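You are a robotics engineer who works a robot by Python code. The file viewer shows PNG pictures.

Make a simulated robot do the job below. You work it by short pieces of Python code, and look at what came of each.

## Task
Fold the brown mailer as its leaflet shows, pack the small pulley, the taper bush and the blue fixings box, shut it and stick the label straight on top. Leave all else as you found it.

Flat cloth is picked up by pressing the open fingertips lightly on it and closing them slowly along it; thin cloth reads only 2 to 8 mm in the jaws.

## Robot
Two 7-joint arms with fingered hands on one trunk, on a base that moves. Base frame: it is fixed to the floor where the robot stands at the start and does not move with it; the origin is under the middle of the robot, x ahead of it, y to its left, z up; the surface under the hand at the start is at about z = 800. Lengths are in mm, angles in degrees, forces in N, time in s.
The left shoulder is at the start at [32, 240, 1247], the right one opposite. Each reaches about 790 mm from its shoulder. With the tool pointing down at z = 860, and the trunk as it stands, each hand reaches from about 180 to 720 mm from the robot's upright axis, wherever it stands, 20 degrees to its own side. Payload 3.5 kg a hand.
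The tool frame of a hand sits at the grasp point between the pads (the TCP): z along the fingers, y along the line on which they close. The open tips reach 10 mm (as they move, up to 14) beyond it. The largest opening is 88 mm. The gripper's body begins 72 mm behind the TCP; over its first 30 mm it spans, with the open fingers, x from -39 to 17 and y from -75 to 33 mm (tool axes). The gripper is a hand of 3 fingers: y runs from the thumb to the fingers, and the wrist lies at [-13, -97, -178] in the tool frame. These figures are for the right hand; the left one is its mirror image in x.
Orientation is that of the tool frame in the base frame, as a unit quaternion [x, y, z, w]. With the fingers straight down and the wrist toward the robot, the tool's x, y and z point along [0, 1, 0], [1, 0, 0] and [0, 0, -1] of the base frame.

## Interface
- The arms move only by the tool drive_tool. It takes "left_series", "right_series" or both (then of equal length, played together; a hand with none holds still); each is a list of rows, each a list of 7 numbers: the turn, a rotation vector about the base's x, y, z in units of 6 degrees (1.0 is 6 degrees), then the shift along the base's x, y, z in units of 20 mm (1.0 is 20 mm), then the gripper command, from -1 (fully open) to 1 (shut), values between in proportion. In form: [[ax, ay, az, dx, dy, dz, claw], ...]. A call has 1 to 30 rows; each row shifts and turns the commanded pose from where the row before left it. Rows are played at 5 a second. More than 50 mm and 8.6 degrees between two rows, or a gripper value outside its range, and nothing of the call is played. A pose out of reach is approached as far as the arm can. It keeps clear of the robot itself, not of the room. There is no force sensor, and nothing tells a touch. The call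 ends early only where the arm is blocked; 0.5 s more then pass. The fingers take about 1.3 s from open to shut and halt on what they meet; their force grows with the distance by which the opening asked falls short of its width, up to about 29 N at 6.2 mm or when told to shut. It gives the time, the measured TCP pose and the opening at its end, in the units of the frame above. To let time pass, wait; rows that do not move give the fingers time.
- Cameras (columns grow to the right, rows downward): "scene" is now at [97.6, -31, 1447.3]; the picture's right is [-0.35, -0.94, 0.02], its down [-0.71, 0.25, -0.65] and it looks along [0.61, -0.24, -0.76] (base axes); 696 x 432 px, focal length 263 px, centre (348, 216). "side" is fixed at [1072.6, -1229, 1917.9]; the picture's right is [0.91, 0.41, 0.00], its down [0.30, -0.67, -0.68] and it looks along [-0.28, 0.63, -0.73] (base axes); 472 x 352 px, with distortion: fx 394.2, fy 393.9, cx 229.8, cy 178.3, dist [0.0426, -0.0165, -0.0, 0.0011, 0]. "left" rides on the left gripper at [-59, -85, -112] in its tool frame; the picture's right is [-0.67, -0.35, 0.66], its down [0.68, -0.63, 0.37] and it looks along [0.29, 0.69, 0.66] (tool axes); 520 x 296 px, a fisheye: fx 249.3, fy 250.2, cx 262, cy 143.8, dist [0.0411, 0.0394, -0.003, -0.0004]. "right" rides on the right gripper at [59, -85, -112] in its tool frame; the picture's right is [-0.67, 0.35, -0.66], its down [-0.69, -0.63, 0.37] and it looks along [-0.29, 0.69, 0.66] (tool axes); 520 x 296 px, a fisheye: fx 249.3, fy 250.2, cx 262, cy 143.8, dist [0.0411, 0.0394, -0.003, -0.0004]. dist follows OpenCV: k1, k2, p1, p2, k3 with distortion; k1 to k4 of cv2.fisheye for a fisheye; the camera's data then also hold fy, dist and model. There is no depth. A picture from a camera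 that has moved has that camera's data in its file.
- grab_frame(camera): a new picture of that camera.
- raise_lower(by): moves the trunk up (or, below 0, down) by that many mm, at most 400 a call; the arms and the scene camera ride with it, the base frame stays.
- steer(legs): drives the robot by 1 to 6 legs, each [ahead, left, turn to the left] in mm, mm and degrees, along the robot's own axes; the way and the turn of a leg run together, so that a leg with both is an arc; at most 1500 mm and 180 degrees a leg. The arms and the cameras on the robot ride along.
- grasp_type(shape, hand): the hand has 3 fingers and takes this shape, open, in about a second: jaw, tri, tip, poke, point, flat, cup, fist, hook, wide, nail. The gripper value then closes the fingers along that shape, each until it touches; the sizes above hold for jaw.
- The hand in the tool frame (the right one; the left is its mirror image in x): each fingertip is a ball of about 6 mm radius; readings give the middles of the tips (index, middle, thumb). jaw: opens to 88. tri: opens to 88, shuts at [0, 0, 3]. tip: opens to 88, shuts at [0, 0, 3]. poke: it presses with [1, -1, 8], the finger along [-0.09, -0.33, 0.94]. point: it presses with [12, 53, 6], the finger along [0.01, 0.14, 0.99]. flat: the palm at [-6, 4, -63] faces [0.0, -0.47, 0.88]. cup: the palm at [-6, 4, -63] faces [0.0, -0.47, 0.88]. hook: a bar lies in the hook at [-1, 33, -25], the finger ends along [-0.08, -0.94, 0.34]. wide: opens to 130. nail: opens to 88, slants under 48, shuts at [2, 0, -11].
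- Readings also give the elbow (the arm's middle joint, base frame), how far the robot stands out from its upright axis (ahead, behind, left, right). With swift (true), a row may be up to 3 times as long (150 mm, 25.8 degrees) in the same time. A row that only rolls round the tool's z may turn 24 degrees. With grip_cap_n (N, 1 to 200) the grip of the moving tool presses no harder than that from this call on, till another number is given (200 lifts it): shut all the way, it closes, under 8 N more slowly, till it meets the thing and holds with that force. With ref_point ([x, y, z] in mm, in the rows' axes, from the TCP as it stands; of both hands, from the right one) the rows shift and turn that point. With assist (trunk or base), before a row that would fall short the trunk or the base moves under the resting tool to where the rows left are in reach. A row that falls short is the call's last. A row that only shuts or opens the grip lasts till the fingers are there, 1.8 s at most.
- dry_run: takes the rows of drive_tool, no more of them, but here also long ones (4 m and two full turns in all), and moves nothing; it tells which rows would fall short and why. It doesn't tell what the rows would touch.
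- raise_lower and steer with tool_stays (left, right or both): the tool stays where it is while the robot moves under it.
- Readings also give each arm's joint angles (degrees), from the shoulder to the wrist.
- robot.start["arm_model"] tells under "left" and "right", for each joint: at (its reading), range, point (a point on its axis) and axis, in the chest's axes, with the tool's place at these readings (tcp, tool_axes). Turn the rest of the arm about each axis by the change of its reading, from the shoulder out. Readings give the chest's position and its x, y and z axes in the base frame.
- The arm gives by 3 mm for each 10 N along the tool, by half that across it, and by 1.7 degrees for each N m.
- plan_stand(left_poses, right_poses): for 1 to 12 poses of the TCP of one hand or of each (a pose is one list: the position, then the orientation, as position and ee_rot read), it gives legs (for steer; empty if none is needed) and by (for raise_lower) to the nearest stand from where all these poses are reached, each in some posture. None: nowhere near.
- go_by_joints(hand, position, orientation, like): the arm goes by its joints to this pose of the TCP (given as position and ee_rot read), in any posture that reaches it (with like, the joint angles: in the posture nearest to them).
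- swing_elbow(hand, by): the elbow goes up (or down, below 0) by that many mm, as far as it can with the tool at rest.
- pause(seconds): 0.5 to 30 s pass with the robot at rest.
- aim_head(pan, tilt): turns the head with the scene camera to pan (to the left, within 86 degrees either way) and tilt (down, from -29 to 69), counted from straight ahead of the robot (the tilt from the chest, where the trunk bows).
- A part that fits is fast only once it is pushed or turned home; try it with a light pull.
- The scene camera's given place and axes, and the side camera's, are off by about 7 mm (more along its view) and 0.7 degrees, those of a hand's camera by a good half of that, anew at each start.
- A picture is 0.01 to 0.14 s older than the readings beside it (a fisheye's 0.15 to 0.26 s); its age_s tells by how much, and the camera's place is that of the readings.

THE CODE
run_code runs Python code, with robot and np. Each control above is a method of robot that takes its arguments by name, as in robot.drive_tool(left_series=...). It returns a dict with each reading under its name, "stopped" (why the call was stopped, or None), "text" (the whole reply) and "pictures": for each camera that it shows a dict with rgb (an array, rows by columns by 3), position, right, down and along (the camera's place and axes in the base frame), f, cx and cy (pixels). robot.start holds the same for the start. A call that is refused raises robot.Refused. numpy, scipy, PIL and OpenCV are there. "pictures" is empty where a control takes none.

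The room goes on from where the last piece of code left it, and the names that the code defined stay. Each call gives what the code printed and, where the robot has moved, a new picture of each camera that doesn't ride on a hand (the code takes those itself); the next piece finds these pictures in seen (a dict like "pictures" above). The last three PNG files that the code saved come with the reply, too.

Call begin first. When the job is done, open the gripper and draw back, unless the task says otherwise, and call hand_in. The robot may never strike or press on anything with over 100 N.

Request:
begin()

```text
The code runs in /workdir/runs/start0.
time_s: 0.0
left_position: [454.0, 112.8, 980.4]
left_ee_rot: [0.707, 0.707, 0.0, -0.001]
left_width: 87.7
left_shape: jaw
left_fingertips: [[-4.9, 48.9, 2.1], [9.4, 49.6, 3.3], [0.4, -50.3, 1.5]]
left_joint angles: [21.7, -7.7, -10.5, 117.8, 30.0, -125.2, 54.7]
left_elbow: [144.3, 185.5, 973.7]
right_position: [464.5, -294.3, 992.5]
right_ee_rot: [0.707, 0.707, 0.0, -0.002]
right_width: 87.4
right_shape: jaw
right_fingertips: [[5.7, 48.8, 1.7], [-9.2, 49.7, 2.7], [0.4, -49.8, 1.3]]
right_joint angles: [19.5, 29.4, 1.1, 118.8, 64.5, -117.5, 57.1]
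right_elbow: [145.9, -379.9, 1002.6]
trunk travel left (down, up): [-322.0, 133.0]
robot x, y, heading: [2.0, -5.1, 0.1]
stands out: [528.0, 230.0, 305.0, 451.0]
chest position: [-13.3, -1.3, 1246.6]
chest axes: [[0.9987, 0.0, -0.0503], [0.0, 1.0, 0.0009], [0.0503, -0.0009, 0.9987]]
head pan, tilt: [-20.3, 46.5]
at 0 s; pictures: scene, side
```

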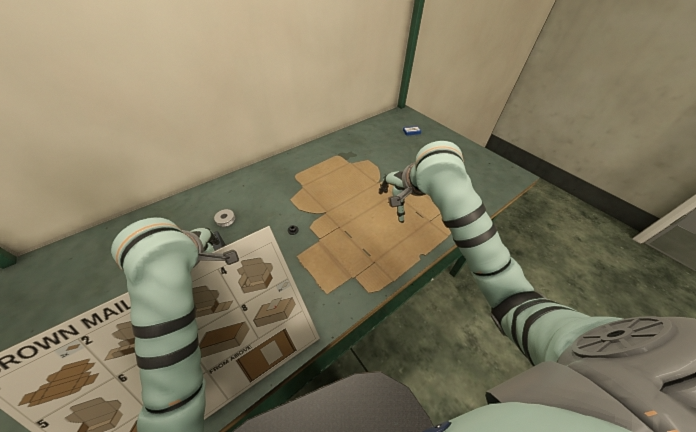

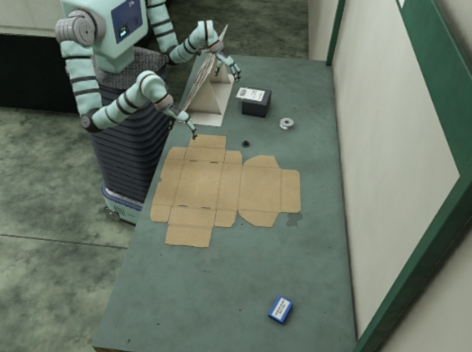

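```python
import numpy as np, cv2, os
from PIL import Image
print(os.getcwd())
print(robot.start.keys())
print(robot.start['arm_model'])
def save(p,name,s=2):
    im=Image.fromarray(p['rgb'] if isinstance(p,dict) else p)
    im=im.resize((int(im.width*s),int(im.height*s)),Image.LANCZOS); im.save(name)
def grab(c):
    r=robot.grab_frame(camera=c)
    return r['pictures'][c]
L=grab('left');R=grab('right');S=grab('side')
print({k:v for k,v in L.items() if k!='rgb'})
save(L,'l.png',2.5);save(R,'r.png',2.5);save(S,'s.png',3)
```

```text
/workdir/runs/start0
dict_keys(['stopped', 'text', 'time_s', 'left_position', 'left_ee_rot', 'left_width', 'left_shape', 'left_fingertips', 'left_joint angles', 'left_elbow', 'right_position', 'right_ee_rot', 'right_width', 'right_shape', 'right_fingertips', 'right_joint angles', 'right_elbow', 'trunk travel left (down, up)', 'robot x, y, heading', 'stands out', 'chest position', 'chest axes', 'head pan, tilt', 'pictures', 'arm_model'])
{'left': {'at': [21.74, -7.67, -10.5, 117.79, 30.04, -125.17, 54.66], 'range': [[-66.0, 170.0], [-23.0, 147.0], [-147.0, 147.0], [2.0, 144.0], [-164.0, 164.0], [-164.0, 164.0], [-172.0, 172.0]], 'point': [[37.6, 174.1, 1.0], [45.0, 241.1, 2.3], [75.5, 227.2, -81.6], [172.3, 186.6, -266.7], [250.0, 162.2, -216.0], [371.4, 126.9, -68.4], [406.7, 126.9, -110.6]], 'axis': [[0.0005, -0.9556, -0.2947], [0.9282, -0.1092, 0.3556], [-0.3378, 0.1535, 0.9286], [-0.3224, -0.9458, 0.039], [-0.6249, 0.1817, -0.7593], [-0.8624, -0.5014, -0.069], [-0.6414, 0.0002, 0.7672]], 'slides': [False, False, False, False, False, False, False], 'tcp': [477.2, 114.2, -241.1], 'tool_axes': [[-0.0005, 1.0, -0.0007], [0.9987, 0.0006, 0.0505], [0.0505, -0.0006, -0.9987]]}, 'right': {'at': [19.47, 29.44, 1.09, 118.83, 64.5, -117.5, 57.1], 'range':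 [[-66.0, 170.0], [-23.0, 147.0], [-147.0, 147.0], [2.0, 144.0], [-164.0, 164.0], [-164.0, 164.0], [-172.0, 172.0]], 'point': [[37.6, -171.9, 1.3], [44.3, -238.9, 2.4], [73.8, -281.9, -71.3], [169.9, -379.9, -233.9], [252.3, -363.2, -187.6], [381.8, -304.6, -55.0], [417.1, -304.7, -97.2]], 'axis': [[-0.0006, -0.9551, 0.2964], [-0.9423, -0.0987, -0.32], [0.3271, -0.4758, -0.8164], [-0.0896, -0.8757, 0.4745], [0.6664, 0.3014, 0.682], [0.8785, -0.4706, 0.083], [0.6414, -0.0009, -0.7672]], 'slides': [False, False, False, False, False, False, False], 'tcp': [487.6, -292.1, -227.8], 'tool_axes': [[0.0003, 1.0, -0.0009], [0.9987, -0.0002, 0.0505], [0.0505, -0.0009, -0.9987]]}}
{'position': array([ 368.2,   53.6, 1093.1]), 'right': array([-0.348 , -0.6691, -0.6567]), 'down': array([-0.6306,  0.6854, -0.3643]), 'along': array([ 0.6938,  0.2872, -0.6604]), 'f': 249.3, 'cx': 262.0, 'cy': 143.8, 'fy': 250.2, 'dist': array([ 0.0411,  0.0394, -0.003 , -0.0004]), 'model': 'fisheye', 'age_s': 0.18}
at 0 s; pictures: l.png, r.png, s.png
```

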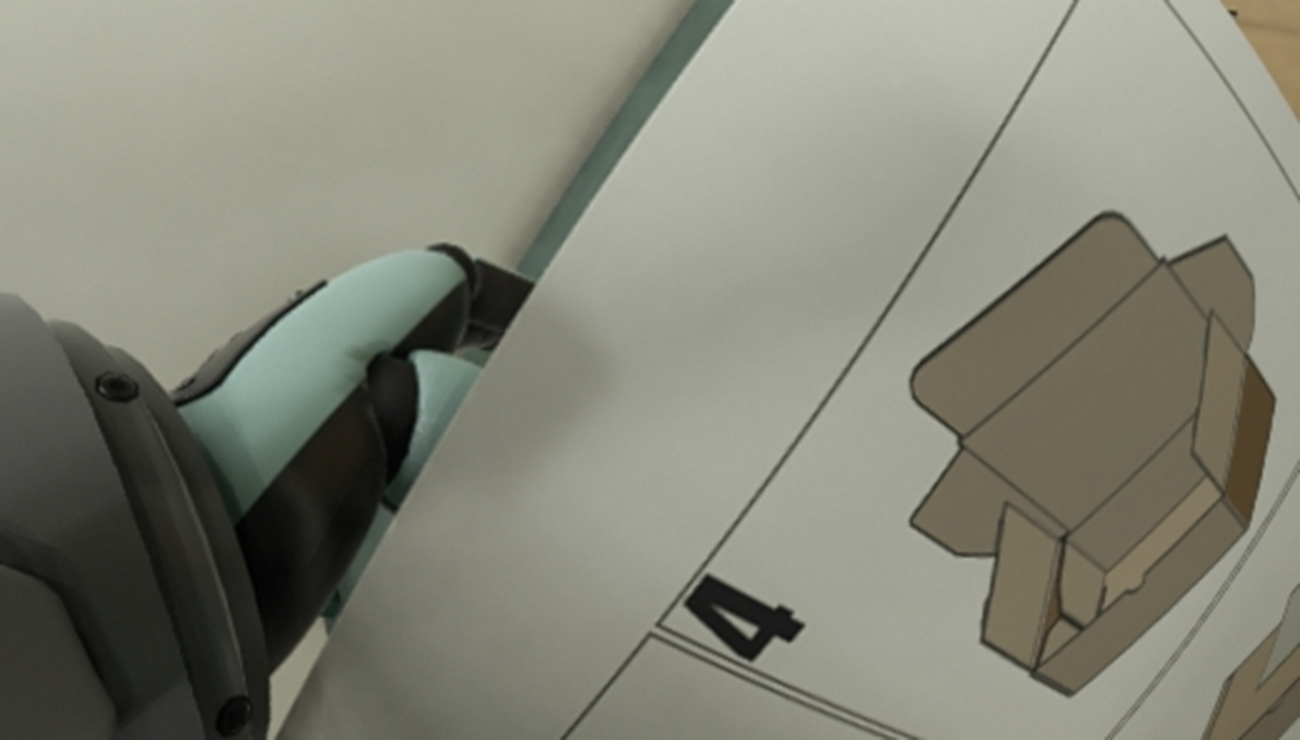

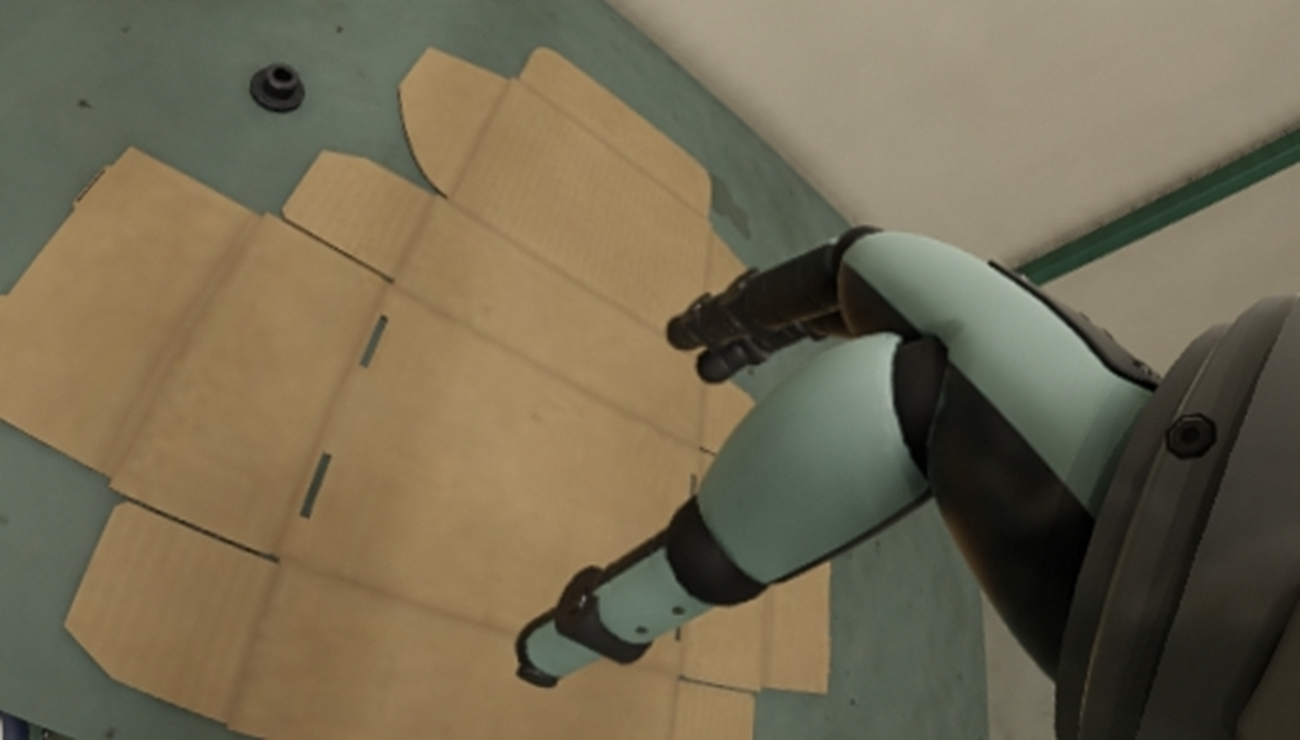

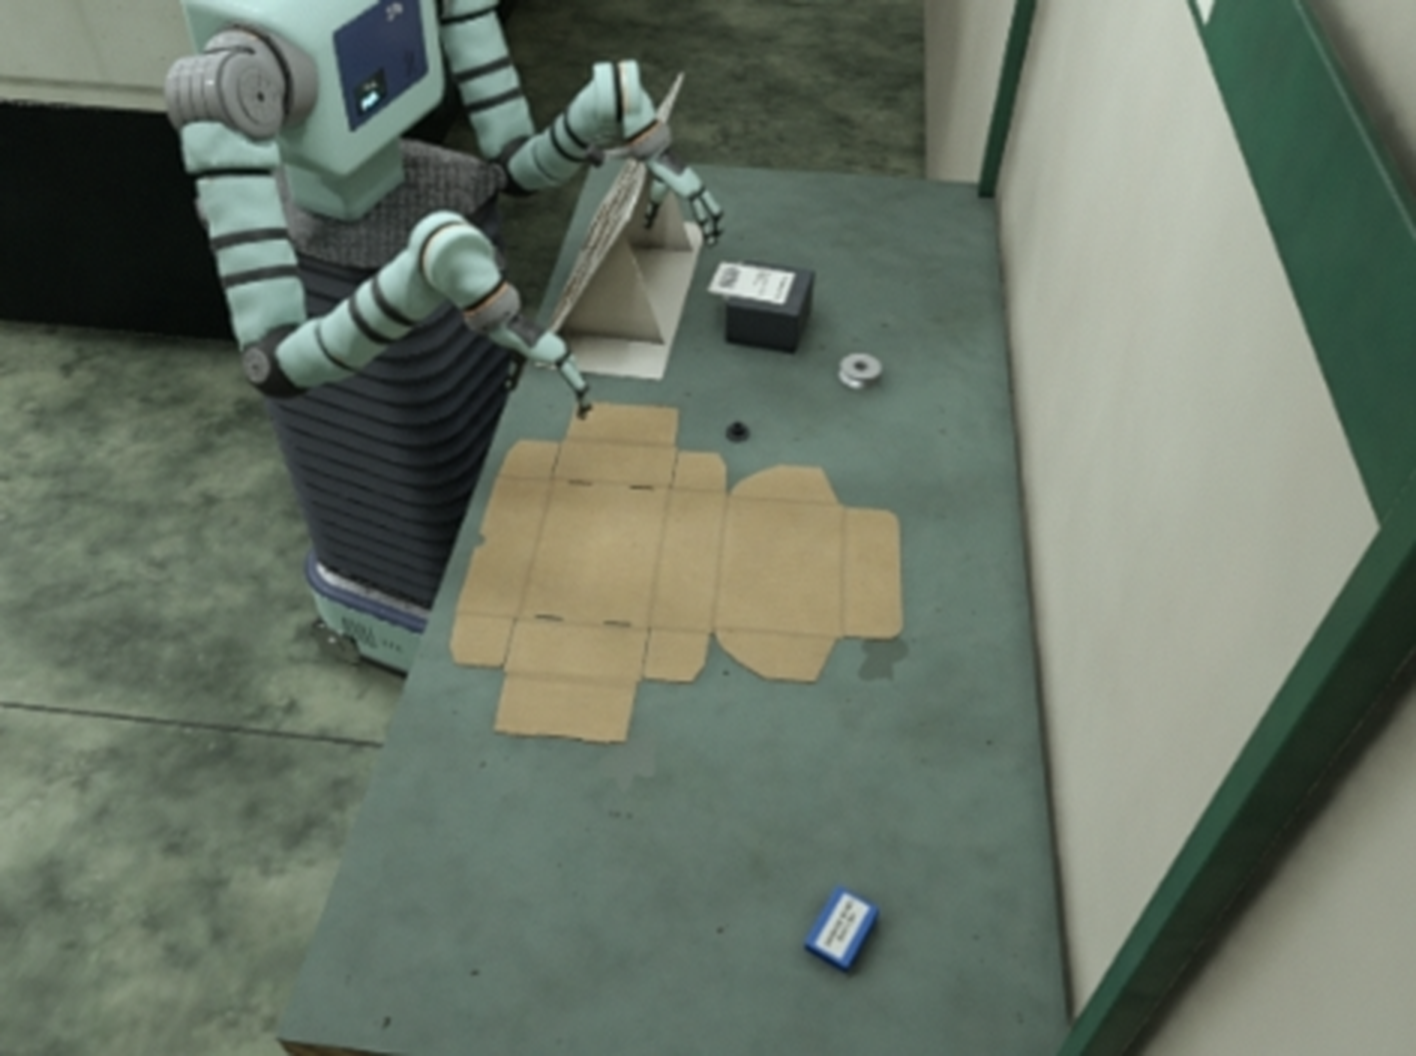

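```python
from scipy.spatial.transform import Rotation as Rot
def ray(p,u,v):
    fx=p['f'];fy=p.get('fy',fx)
    K=np.array([[fx,0,p['cx']],[0,fy,p['cy']],[0,0,1.]])
    pt=np.array([[[u,v]]],float)
    if p.get('model')=='fisheye':
        xd=(u-p['cx'])/fx; yd=(v-p['cy'])/fy; rd=np.hypot(xd,yd); k=p['dist']
        th=rd
        for _ in range(20):
            f=th*(1+k[0]*th**2+k[1]*th**4+k[2]*th**6+k[3]*th**8)-rd
            df=1+3*k[0]*th**2+5*k[1]*th**4+7*k[2]*th**6+9*k[3]*th**8
            th-=f/df
        s=np.sin(th)/rd if rd>1e-9 else 1
        c=np.array([xd*s,yd*s,np.cos(th)])
    elif p.get('dist') is not None:
        x,y=cv2.undistortPoints(pt,K,np.array(p['dist'],float))[0,0]; c=np.array([x,y,1.])
    else:
        c=np.array([(u-p['cx'])/fx,(v-p['cy'])/fy,1.])
    d=c[0]*np.array(p['right'])+c[1]*np.array(p['down'])+c[2]*np.array(p['along'])
    return np.array(p['position'],float),d/np.linalg.norm(d)
def proj(p,P):
    P=np.atleast_2d(np.array(P,float))-np.array(p['position'])
    c=np.stack([P@np.array(p['right']),P@np.array(p['down']),P@np.array(p['along'])],1)
    fx=p['f'];fy=p.get('fy',fx)
    if p.get('model')=='fisheye':
        r=np.hypot(c[:,0],c[:,1]);th=np.arctan2(r,c[:,2]);k=p['dist']
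        td=th*(1+k[0]*th**2+k[1]*th**4+k[2]*th**6+k[3]*th**8)
        x=c[:,0]/np.maximum(r,1e-9)*td;y=c[:,1]/np.maximum(r,1e-9)*td
    else:
        x=c[:,0]/c[:,2];y=c[:,1]/c[:,2]
        if p.get('dist') is not None:
            k=p['dist'];r2=x*x+y*y;s=1+k[0]*r2+k[1]*r2**2+k[4]*r2**3
            x,y=x*s+2*k[2]*x*y+k[3]*(r2+2*x*x),y*s+k[2]*(r2+2*y*y)+2*k[3]*x*y
    return np.stack([x*fx+p['cx'],y*fy+p['cy']],1)
def onz(p,u,v,z=800):
    o,d=ray(p,u,v);return o+d*(z-o[2])/d[2]
def tri(*obs):
    A=np.zeros((3,3));b=np.zeros(3);rs=[]
    for p,u,v in obs:
        o,d=ray(p,u,v);M=np.eye(3)-np.outer(d,d);A+=M;b+=M@o;rs.append((o,M))
    X=np.linalg.solve(A,b)
    return X.round(1),[round(float(np.linalg.norm(M@(X-o))),1) for o,M in rs]
np.set_printoptions(suppress=True,precision=2,linewidth=150)
SC=robot.start['pictures']['scene'];SD=robot.start['pictures']['side']
print('leaf top near',tri((SC,270,226),(SD,640/3,160/3)))
print('leaf bottom near',tri((SC,319,338),(SD,535/3,365/3)))
print('pulley',tri((SC,224,216),(SD,860/3,368/3)))
print('bush',tri((SC,293,230),(SD,738/3,432/3)))
print('blue',tri((SC,412,130),(SD,842/3,925/3)))
for n,(u,v) in dict(a=(497,730),b=(626,741),c=(572,404),d=(678,408),e=(900,515),f=(900,635),g=(452,660),h=(515,442),fl1=(515,617),fl2=(650,628),fl3=(553,481),fl4=(670,490),tab1=(283,1040),tab2=(600,165),tab3=(1070,1030),tab4=(995,190),st1=(660,378),st2=(703,228)).items():
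    print(n,onz(SD,u/3,v/3))
save(SC,'sc.png',2)
```

```text
leaf top near (array([ 424.3,   11.9, 1110.4]), [32.8, 32.8])
leaf bottom near (array([291.2, -41.1, 795.6]), [0.8, 0.8])
pulley (array([743.4, 139.7, 805.7]), [1.2, 1.2])
bush (array([626.4, -53.9, 793.3]), [0.6, 0.6])
blue (array([1000.9, -689.9,  801.6]), [3.2, 3.2])
a [ 571.84 -631.88  800.  ]
b [ 710.42 -586.51  800.  ]
c [ 386.99 -101.68  800.  ]
d [530.66 -47.54 800.  ]
e [ 885.9  -125.17  800.  ]
f [ 944.82 -318.41  800.  ]
g [ 473.74 -568.29  800.  ]
h [ 352.19 -206.14  800.  ]
fl1 [ 509.02 -481.43  800.  ]
fl2 [ 666.41 -430.42  800.  ]
fl3 [ 438.   -253.54  800.  ]
fl4 [ 589.98 -205.08  800.  ]
tab1 [  563.9  -1003.56   800.  ]
tab2 [122.6  510.24 800.  ]
tab3 [1222.5  -701.23  800.  ]
tab4 [801.89 714.13 800.  ]
st1 [478.48   3.33 800.  ]
st2 [377.   396.47 800.  ]
at 0 s; pictures: sc.png
```

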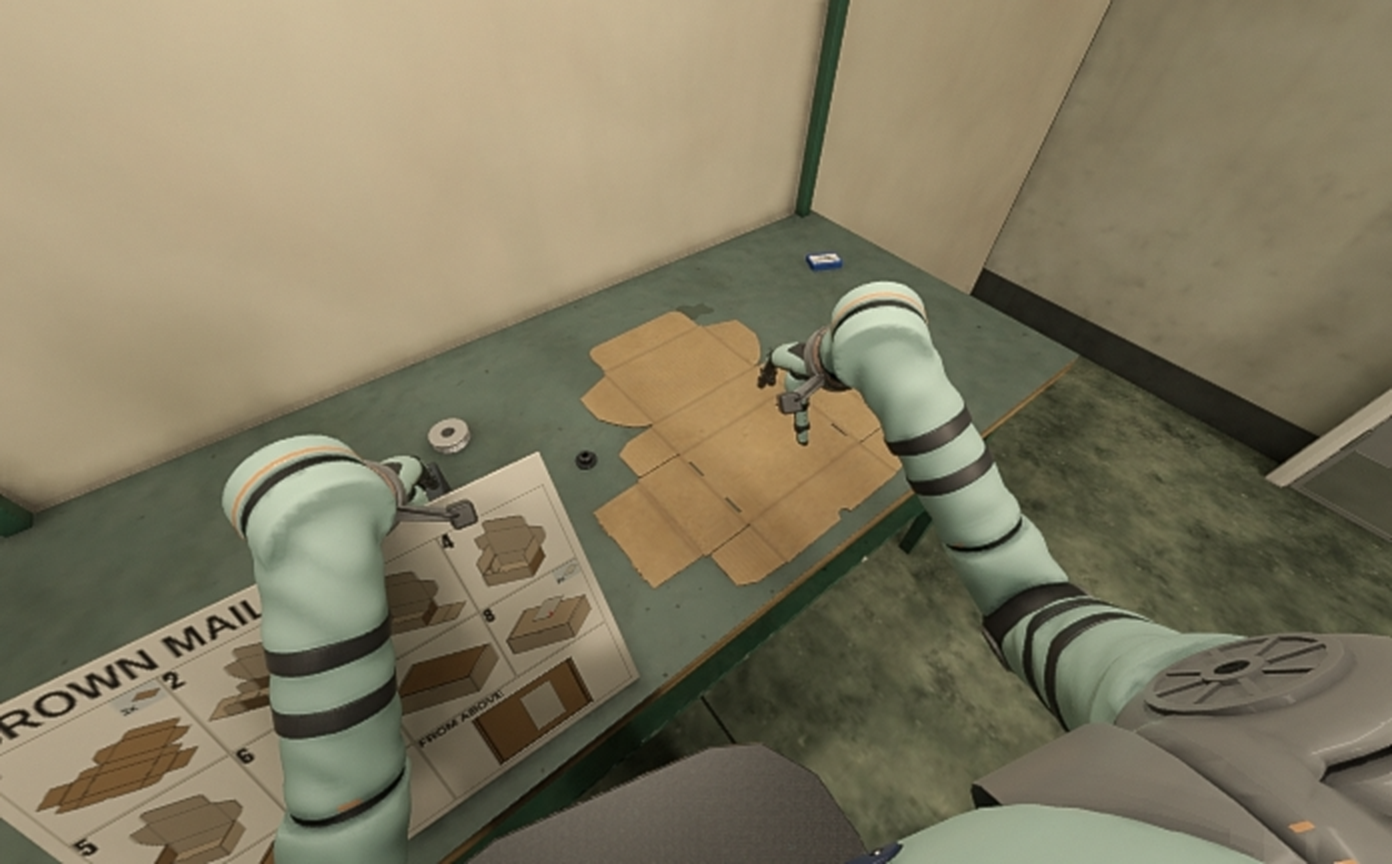

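```python
def plane(p,a,b):
    o,d1=ray(p,*a);o,d2=ray(p,*b);n=np.cross(d1,d2);return o,n/np.linalg.norm(n)
o,n=plane(L,(735/2.5,0),(275/2.5,740/2.5))
for uv in [(270,226),(200,259),(100,305),(0,352)]:
    o2,d=ray(SC,*uv);t=(o-o2)@n/(d@n);print(o2+t*d)
for uv in [(683/3,75/3)]:
    o2,d=ray(SD,*uv);t=(o-o2)@n/(d@n);print(o2+t*d)
im=Image.fromarray(SD['rgb']).crop((150,0,290,140)).resize((1120,1120),Image.LANCZOS);im.save('c.png')
```

```text
[ 423.66   -7.16 1072.02]
[ 392.21  111.36 1072.4 ]
[ 360.15  246.59 1070.82]
[ 332.4   351.2  1071.16]
[ 340.39  396.92 1060.62]
at 0 s; pictures: c.png
```

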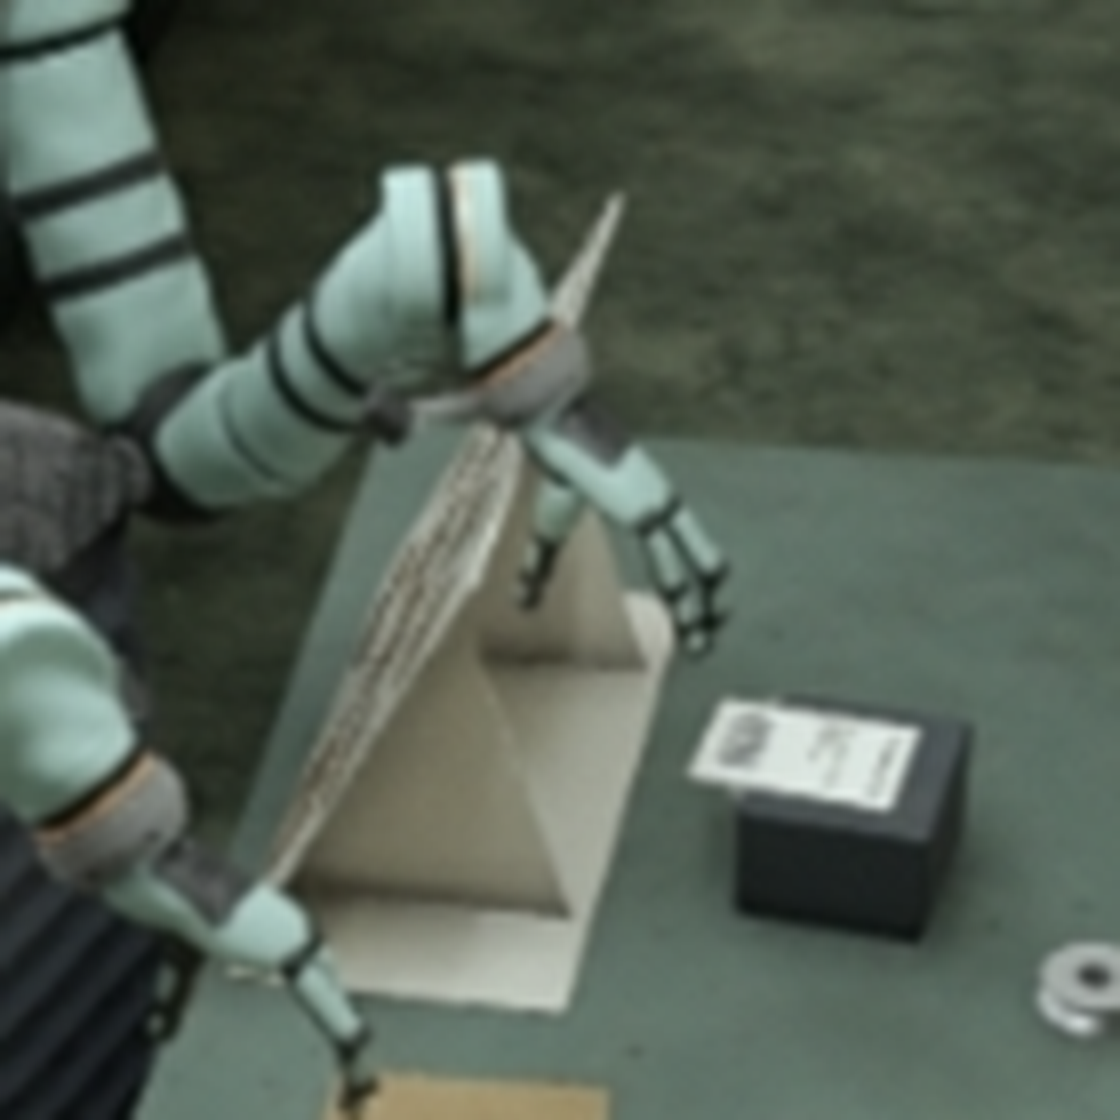

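```python
st=dict(robot.start)
grip={'left':-1.0,'right':-1.0}
def upd(r):
    global st
    for k,v in r.items():
        if k not in('pictures',): st[k]=v
    if r.get('stopped'): print('STOPPED:',r['stopped'])
    return r
def pos(h): return np.array(st[h+'_position'],float)
def rot(h): return Rot.from_quat(st[h+'_ee_rot'])
r=upd(robot.drive_tool(left_series=[[0,0,0,0.3,0.1,0.75,-1],[0,0,0,0.4,0.1,1,-1]]+[[0,0,0,0.1,0,1.3,-1]]*5))
print(r['text'])
```

```text
time_s: 3.6
left_position: [476.5, 116.1, 1143.9]
left_ee_rot: [0.707, 0.707, -0.001, -0.002]
left_width: 87.7
left_shape: jaw
left_fingertips: [[-4.9, 48.9, 2.1], [9.4, 49.6, 3.3], [0.4, -50.3, 1.5]]
left_joint angles: [73.4, 50.1, -47.8, 117.3, 97.8, -122.5, 113.9]
left_elbow: [303.4, 392.5, 1234.9]
right_position: [464.5, -294.4, 992.8]
right_ee_rot: [0.707, 0.707, 0.0, -0.002]
right_width: 87.5
right_shape: jaw
right_fingertips: [[5.7, 48.8, 1.7], [-9.2, 49.7, 2.7], [0.4, -49.8, 1.3]]
right_joint angles: [19.4, 29.5, 1.2, 118.8, 64.6, -117.4, 57.0]
right_elbow: [145.1, -383.3, 1007.1]
left joints allow a turn about the tool's z of: [130.0, -90.0]
trunk travel left (down, up): [-322.0, 133.0]
robot x, y, heading: [2.0, -5.1, 0.1]
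stands out: [540.0, 230.0, 461.0, 451.0]
chest position: [-13.6, -0.4, 1247.1]
chest axes: [[0.9987, 0.0, -0.0503], [0.0, 1.0, 0.0004], [0.0503, -0.0004, 0.9987]]
head pan, tilt: [-20.3, 46.5]
at 4 s; pictures: scene, side
```

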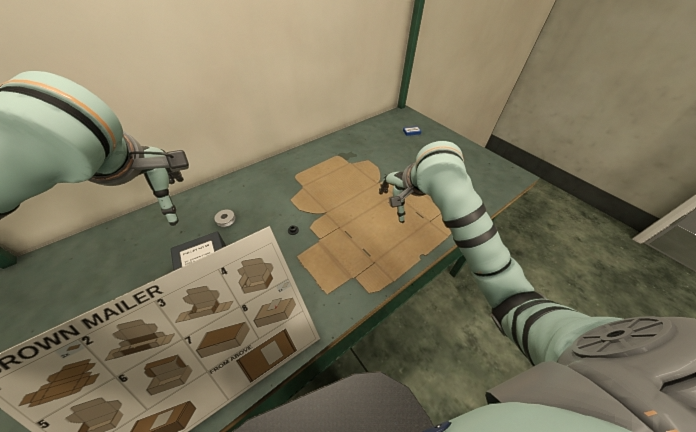

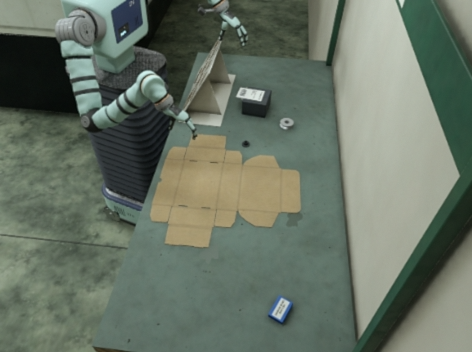

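```python
r=upd(robot.aim_head(pan=35,tilt=55))
P=grab('scene')
save(P,'sc.png',2.5)
# rectify leaflet
def rectify(p,O,ex,ey,w,h,s):
    xs,ys=np.meshgrid(np.arange(int(w*s))/s,np.arange(int(h*s))/s)
    W=np.array(O)[None]+xs.reshape(-1,1)*np.array(ex)+ys.reshape(-1,1)*np.array(ey)
    uv=proj(p,W).astype(np.float32)
    return cv2.remap(p['rgb'],uv[:,0].reshape(xs.shape),uv[:,1].reshape(xs.shape),cv2.INTER_CUBIC)
TR=np.array([423.7,-7.2,1072]);BR=np.array([291.2,-41.1,800]);ex=np.array([423.66-332.4,-7.16-351.2,0]);ex/=np.linalg.norm(ex)
ey=(BR-TR);hh=np.linalg.norm(ey);ey/=hh
Image.fromarray(rectify(P,TR-ex*450-ey*10,ex,ey,470,hh+30,3.5)).save('leaf.png')
```

```text
at 5 s; pictures: scene, side, sc.png, leaf.png
```

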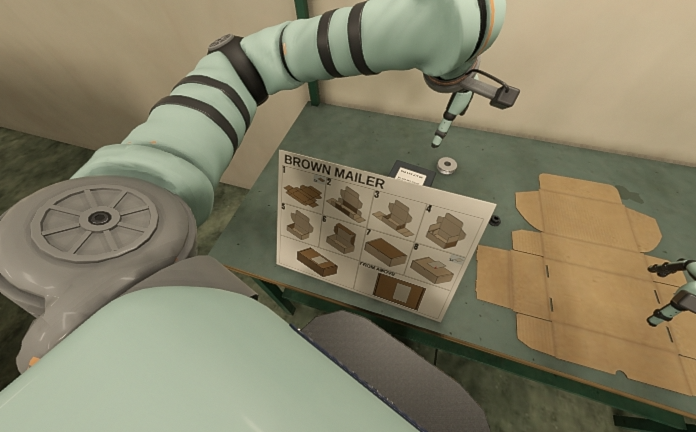

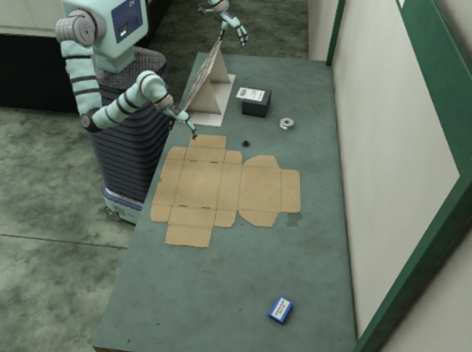

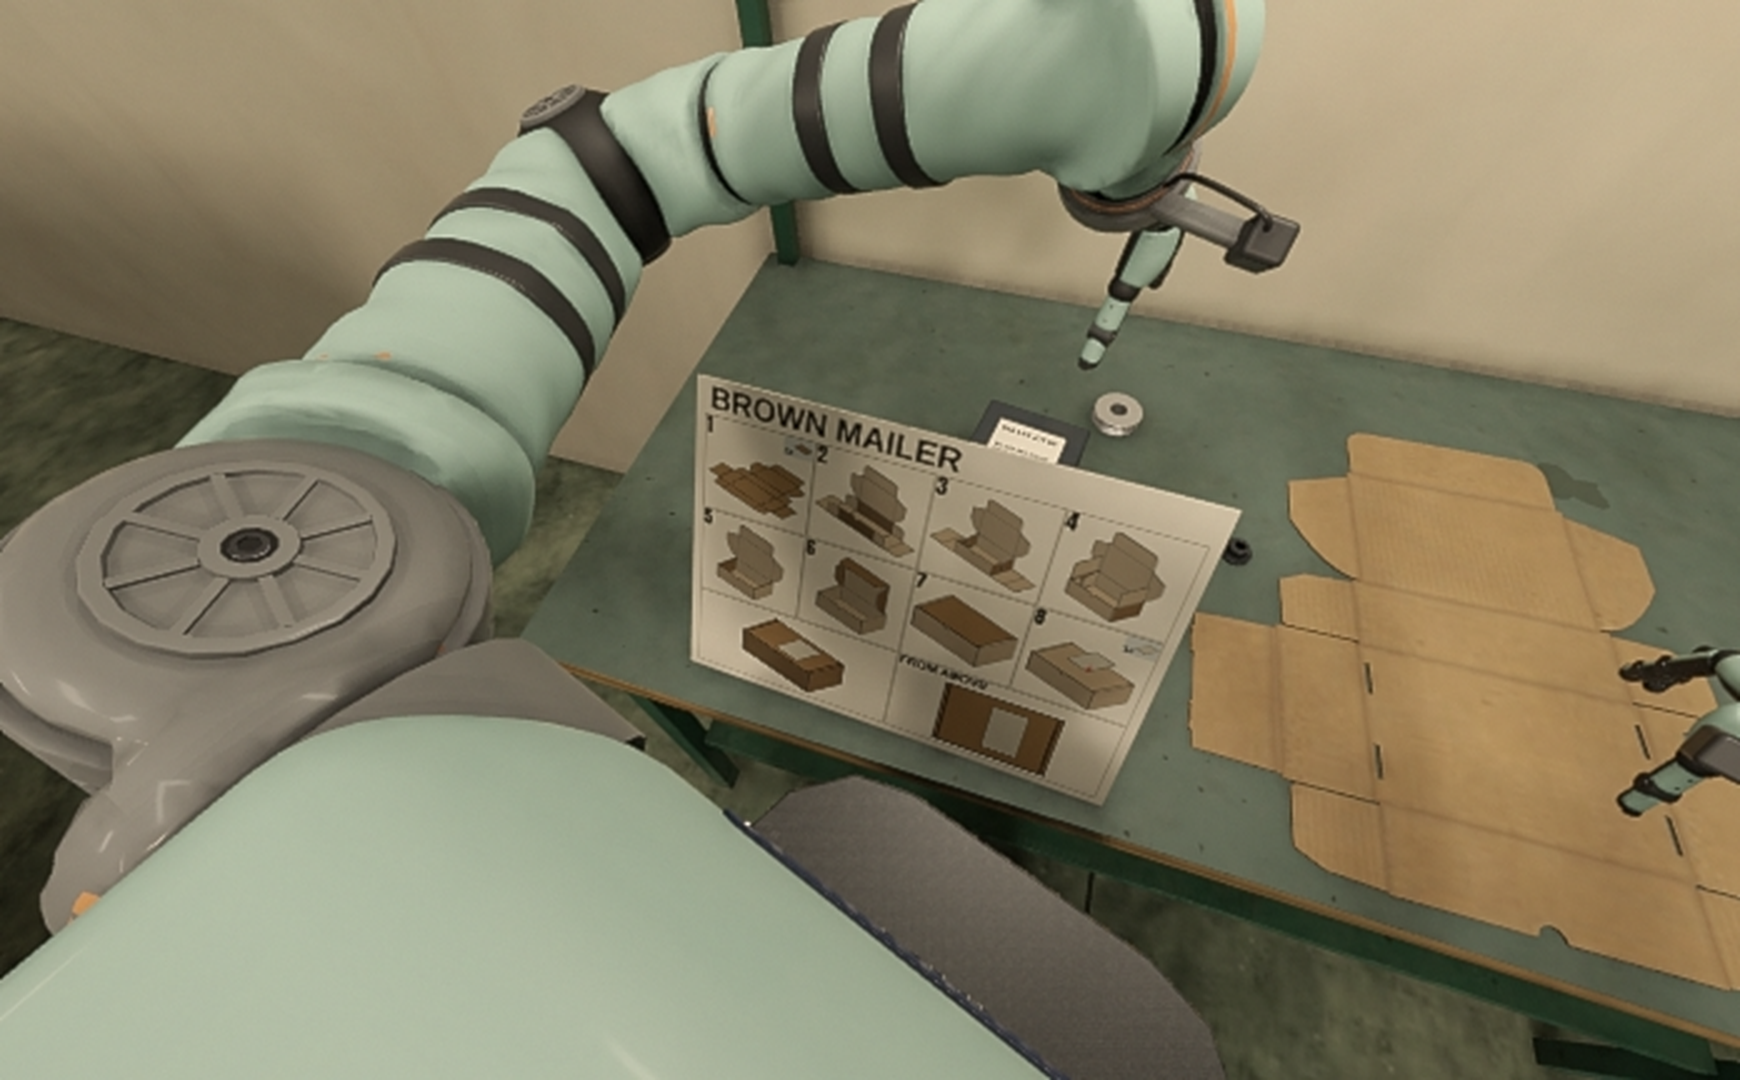

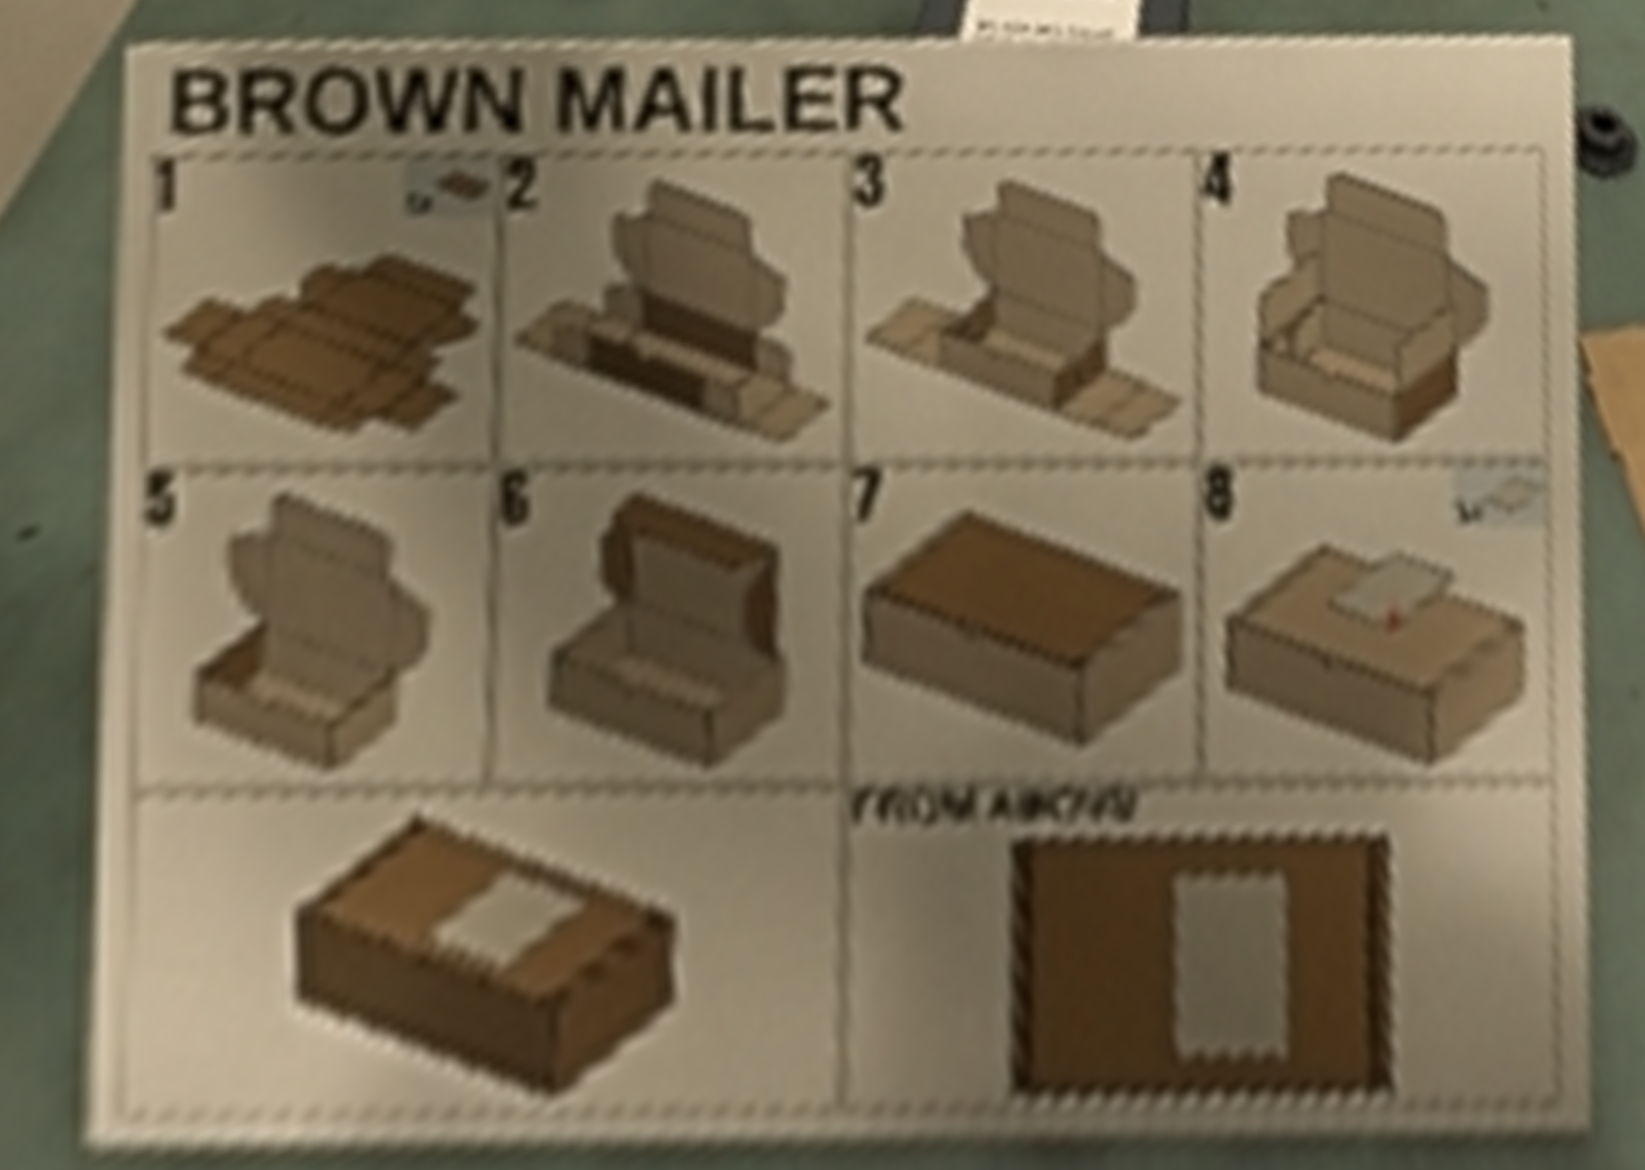

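```python
import time
from scipy.spatial.transform import Slerp
R0=Rot.from_matrix(np.array([[0,1,0],[1,0,0],[0,0,-1.]]).T)
def Rz(a): return Rot.from_euler('z',a,degrees=True)
def Rx(a): return Rot.from_euler('x',a,degrees=True)
def Ry(a): return Rot.from_euler('y',a,degrees=True)
def rows_from(p0,r0,g0,poses):
    rows=[];p=np.array(p0,float);r=r0
    for (q,s,g) in poses:
        rv=np.degrees((s*r.inv()).as_rotvec())/6;d=(np.array(q)-p)/20
        rows.append([float(x) for x in list(rv)+list(d)+[g]]);p=np.array(q,float);r=s
    return rows
def nsteps(p0,r0,p1,r1,lin,ang):
    return int(max(1,np.ceil(np.linalg.norm(np.array(p1)-p0)/lin-1e-6),np.ceil(np.degrees((r1*r0.inv()).magnitude())/ang-1e-6)))
def interp(p0,r0,g0,p1,r1,g1,n):
    rv=(r1*r0.inv()).as_rotvec()
    return [(p0+(np.array(p1)-p0)*i/n,Rot.from_rotvec(rv*i/n)*r0,g0+(g1-g0)*i/n) for i in range(1,n+1)]
def brief(hs=('left','right')):
    for h in hs: print(h,pos(h),np.array(st[h+'_ee_rot']),'w',st[h+'_width'],'elb',st[h+'_elbow'],'q',st[h+'_joint angles'])
r=upd(robot.steer(legs=[[-160,0,0],[0,0,16.3]]))
print(r['text'])
```

```text
time_s: 7.8
left_position: [268.0, 244.6, 1144.5]
left_ee_rot: [0.6, 0.8, -0.001, -0.002]
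left_width: 87.7
left_shape: jaw
left_fingertips: [[-4.9, 48.9, 2.1], [9.4, 49.6, 3.3], [0.4, -50.3, 1.5]]
left_joint angles: [73.4, 50.1, -47.8, 117.4, 97.8, -122.5, 113.9]
left_elbow: [25.9, 461.2, 1234.7]
right_position: [372.5, -153.1, 992.0]
right_ee_rot: [0.601, 0.8, 0.0, -0.001]
right_width: 87.5
right_shape: jaw
right_fingertips: [[5.7, 48.8, 1.7], [-9.2, 49.7, 2.7], [0.4, -49.8, 1.3]]
right_joint angles: [19.4, 29.4, 1.1, 118.8, 64.5, -117.5, 57.0]
right_elbow: [87.2, -326.9, 1006.8]
trunk travel left (down, up): [-322.0, 132.0]
robot x, y, heading: [-159.1, 0.4, 16.2]
stands out: [539.0, 253.0, 461.0, 451.0]
chest position: [-167.1, -5.4, 1246.1]
chest axes: [[0.959, 0.2789, -0.05], [-0.2792, 0.9602, 0.0006], [0.0482, 0.0134, 0.9987]]
head pan, tilt: [34.9, 55.0]
at 8 s; pictures: scene, side
```

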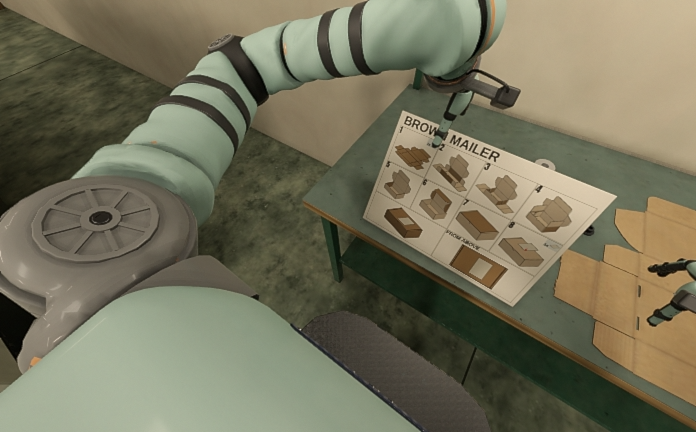

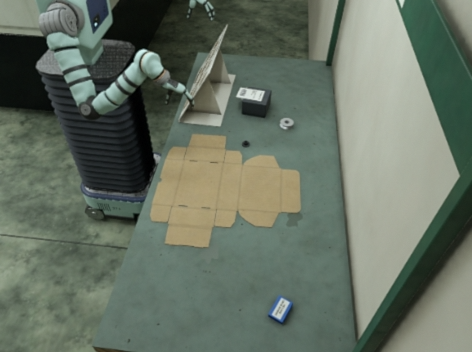

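```python
TH=16.3
RT=Rz(TH)
def T2B(p): return RT.apply(np.array(p,float))
def B2T(p): return RT.inv().apply(np.array(p,float))
def tpos(h): return B2T(pos(h))
def trot(h): return RT.inv()*rot(h)
def play(L=None,R=None,dry=False,**kw):
    # L,R : lists of rows; chunks of 30
    n=max(len(L or []),len(R or []));r=None
    for i in range(0,n,30):
        a={}
        if L: a['left_series']=L[i:i+30]
        if R: a['right_series']=R[i:i+30]
        if dry:
            r=robot.dry_run(**a);print(r['text']);return r
        r=upd(robot.drive_tool(**a,**kw))
        if L: grip['left']=a['left_series'][-1][6]
        if R: grip['right']=a['right_series'][-1][6]
        if r.get('stopped'): break
    return r
def move(L=None,R=None,lin=30,ang=7,dry=False,**kw):
    # L,R: lists of waypoints (p_T, rot_T or None, grip or None)
    W={'left':L,'right':R};hs=[h for h in W if W[h]]
    cur={h:(pos(h),rot(h),grip[h]) for h in hs};start=dict(cur);out={h:[] for h in hs}
    for k in range(max(len(W[h]) for h in hs)):
        nx={}
        for h in hs:
            if k<len(W[h]) and W[h][k] is not None:
                w=list(W[h][k])+[None,None]
                nx[h]=(cur[h][0] if w[0] is None else T2B(w[0]),cur[h][1] if w[1] is None else RT*w[1],cur[h][2] if w[2] is None else w[2])
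            else: nx[h]=cur[h]
        n=max(nsteps(cur[h][0],cur[h][1],nx[h][0],nx[h][1],lin,ang) for h in hs)
        for h in hs: out[h]+=interp(*cur[h],*nx[h],n);cur[h]=nx[h]
    rows={h:rows_from(*start[h],out[h]) for h in hs}
    r=play(rows.get('left'),rows.get('right'),dry=dry,**kw)
    if not dry:
        for h in hs:
            print(h,'at',tpos(h),'err',B2T(pos(h)-cur[h][0]),'rot',round(np.degrees((rot(h)*cur[h][1].inv()).magnitude()),1),'w',st[h+'_width'],'elb',B2T(st[h+'_elbow']).round(0))
    return r
upd(robot.steer(legs=[[-180,0,0]]))
print(tpos('left'),tpos('right'))
upd(robot.grasp_type(shape='fist',hand='left'))
move(L=[([190,170,1060],R0),([190,170,1000],Rz(-20)*Ry(-10)*R0)])
P=grab('left');save(P,'l.png',2.5)
TRt=TR;
def leafrect(P,name): Image.fromarray(rectify(P,TR-ex*420-ey*10,ex,ey,430,hh+20,3.5)).save(name)
leafrect(P,'leaf.png')
```

```text
[ 141.52  158.66 1145.7 ] [ 129.87 -250.31  993.2 ]
left at [190.34 167.41 999.7 ] err [ 0.34 -2.59 -0.3 ] rot 0.4 w 80.6 elb [ -86.  463. 1122.]
at 13 s; pictures: scene, side, l.png, leaf.png
```

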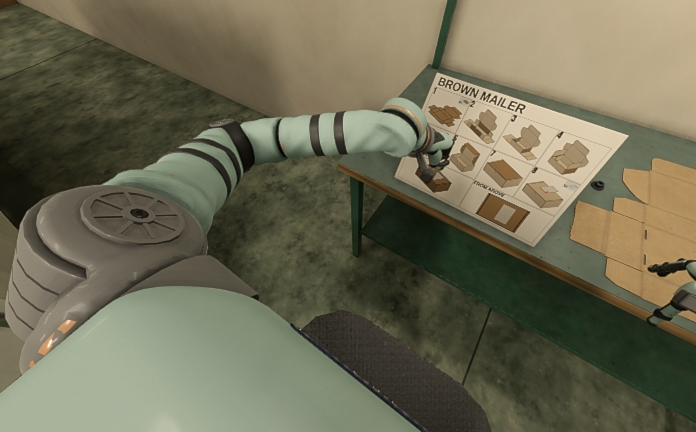

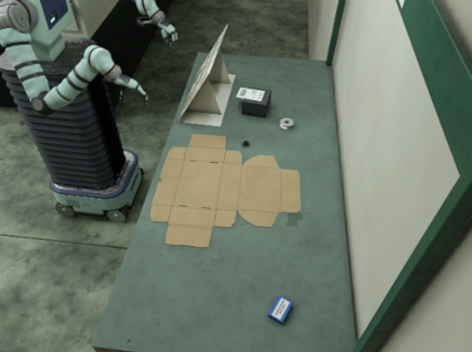

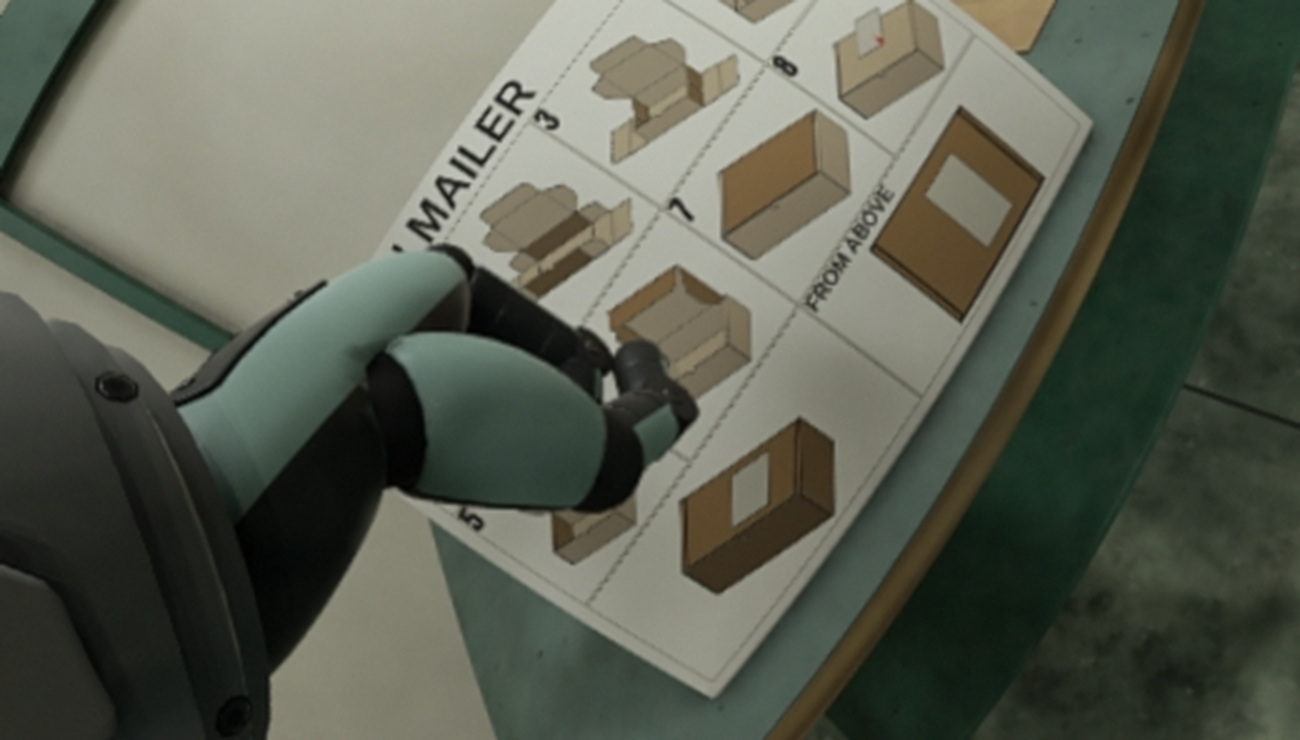

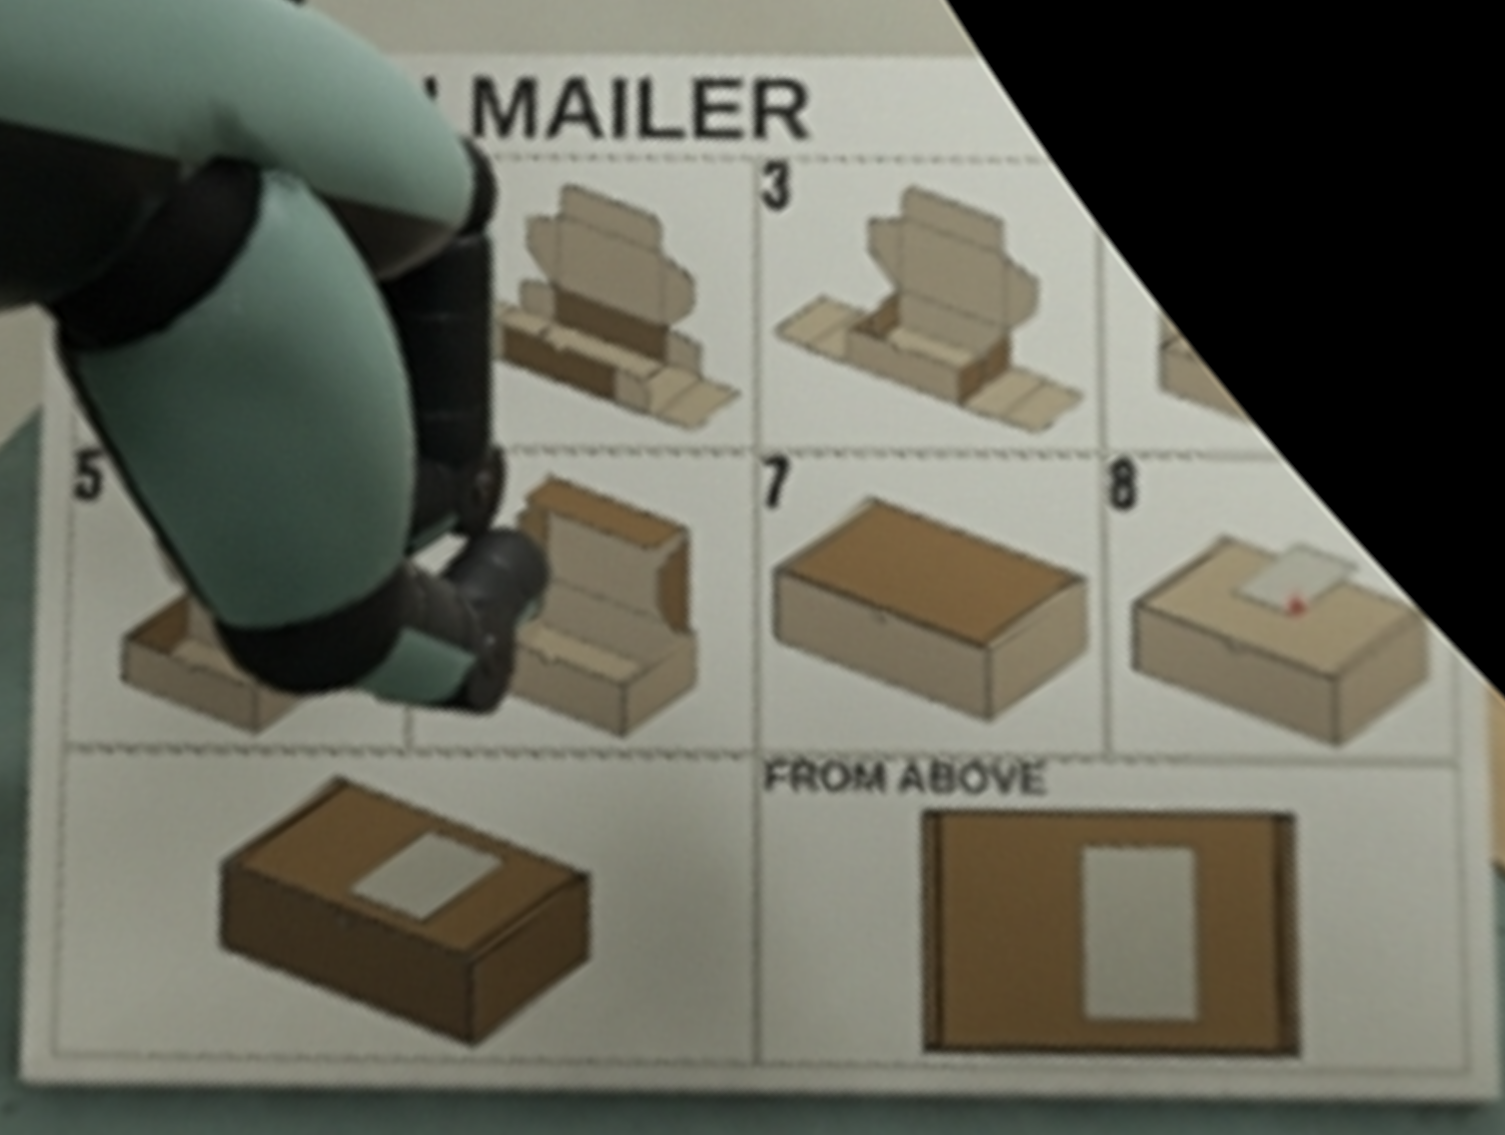

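```python
move(L=[([230,270,1030],Rz(-15)*Ry(-10)*R0)])
P=grab('left');leafrect(P,'leaf.png')
move(L=[([170,200,1200],R0)])
```

```text
left at [ 230.84  271.73 1031.  ] err [0.84 1.73 1.  ] rot 0.3 w 80.6 elb [-107.  504. 1162.]
left at [ 167.06  200.05 1201.8 ] err [-2.94  0.05  1.8 ] rot 0.3 w 80.6 elb [ -43.  461. 1293.]
at 17 s; pictures: scene, side, leaf.png
```

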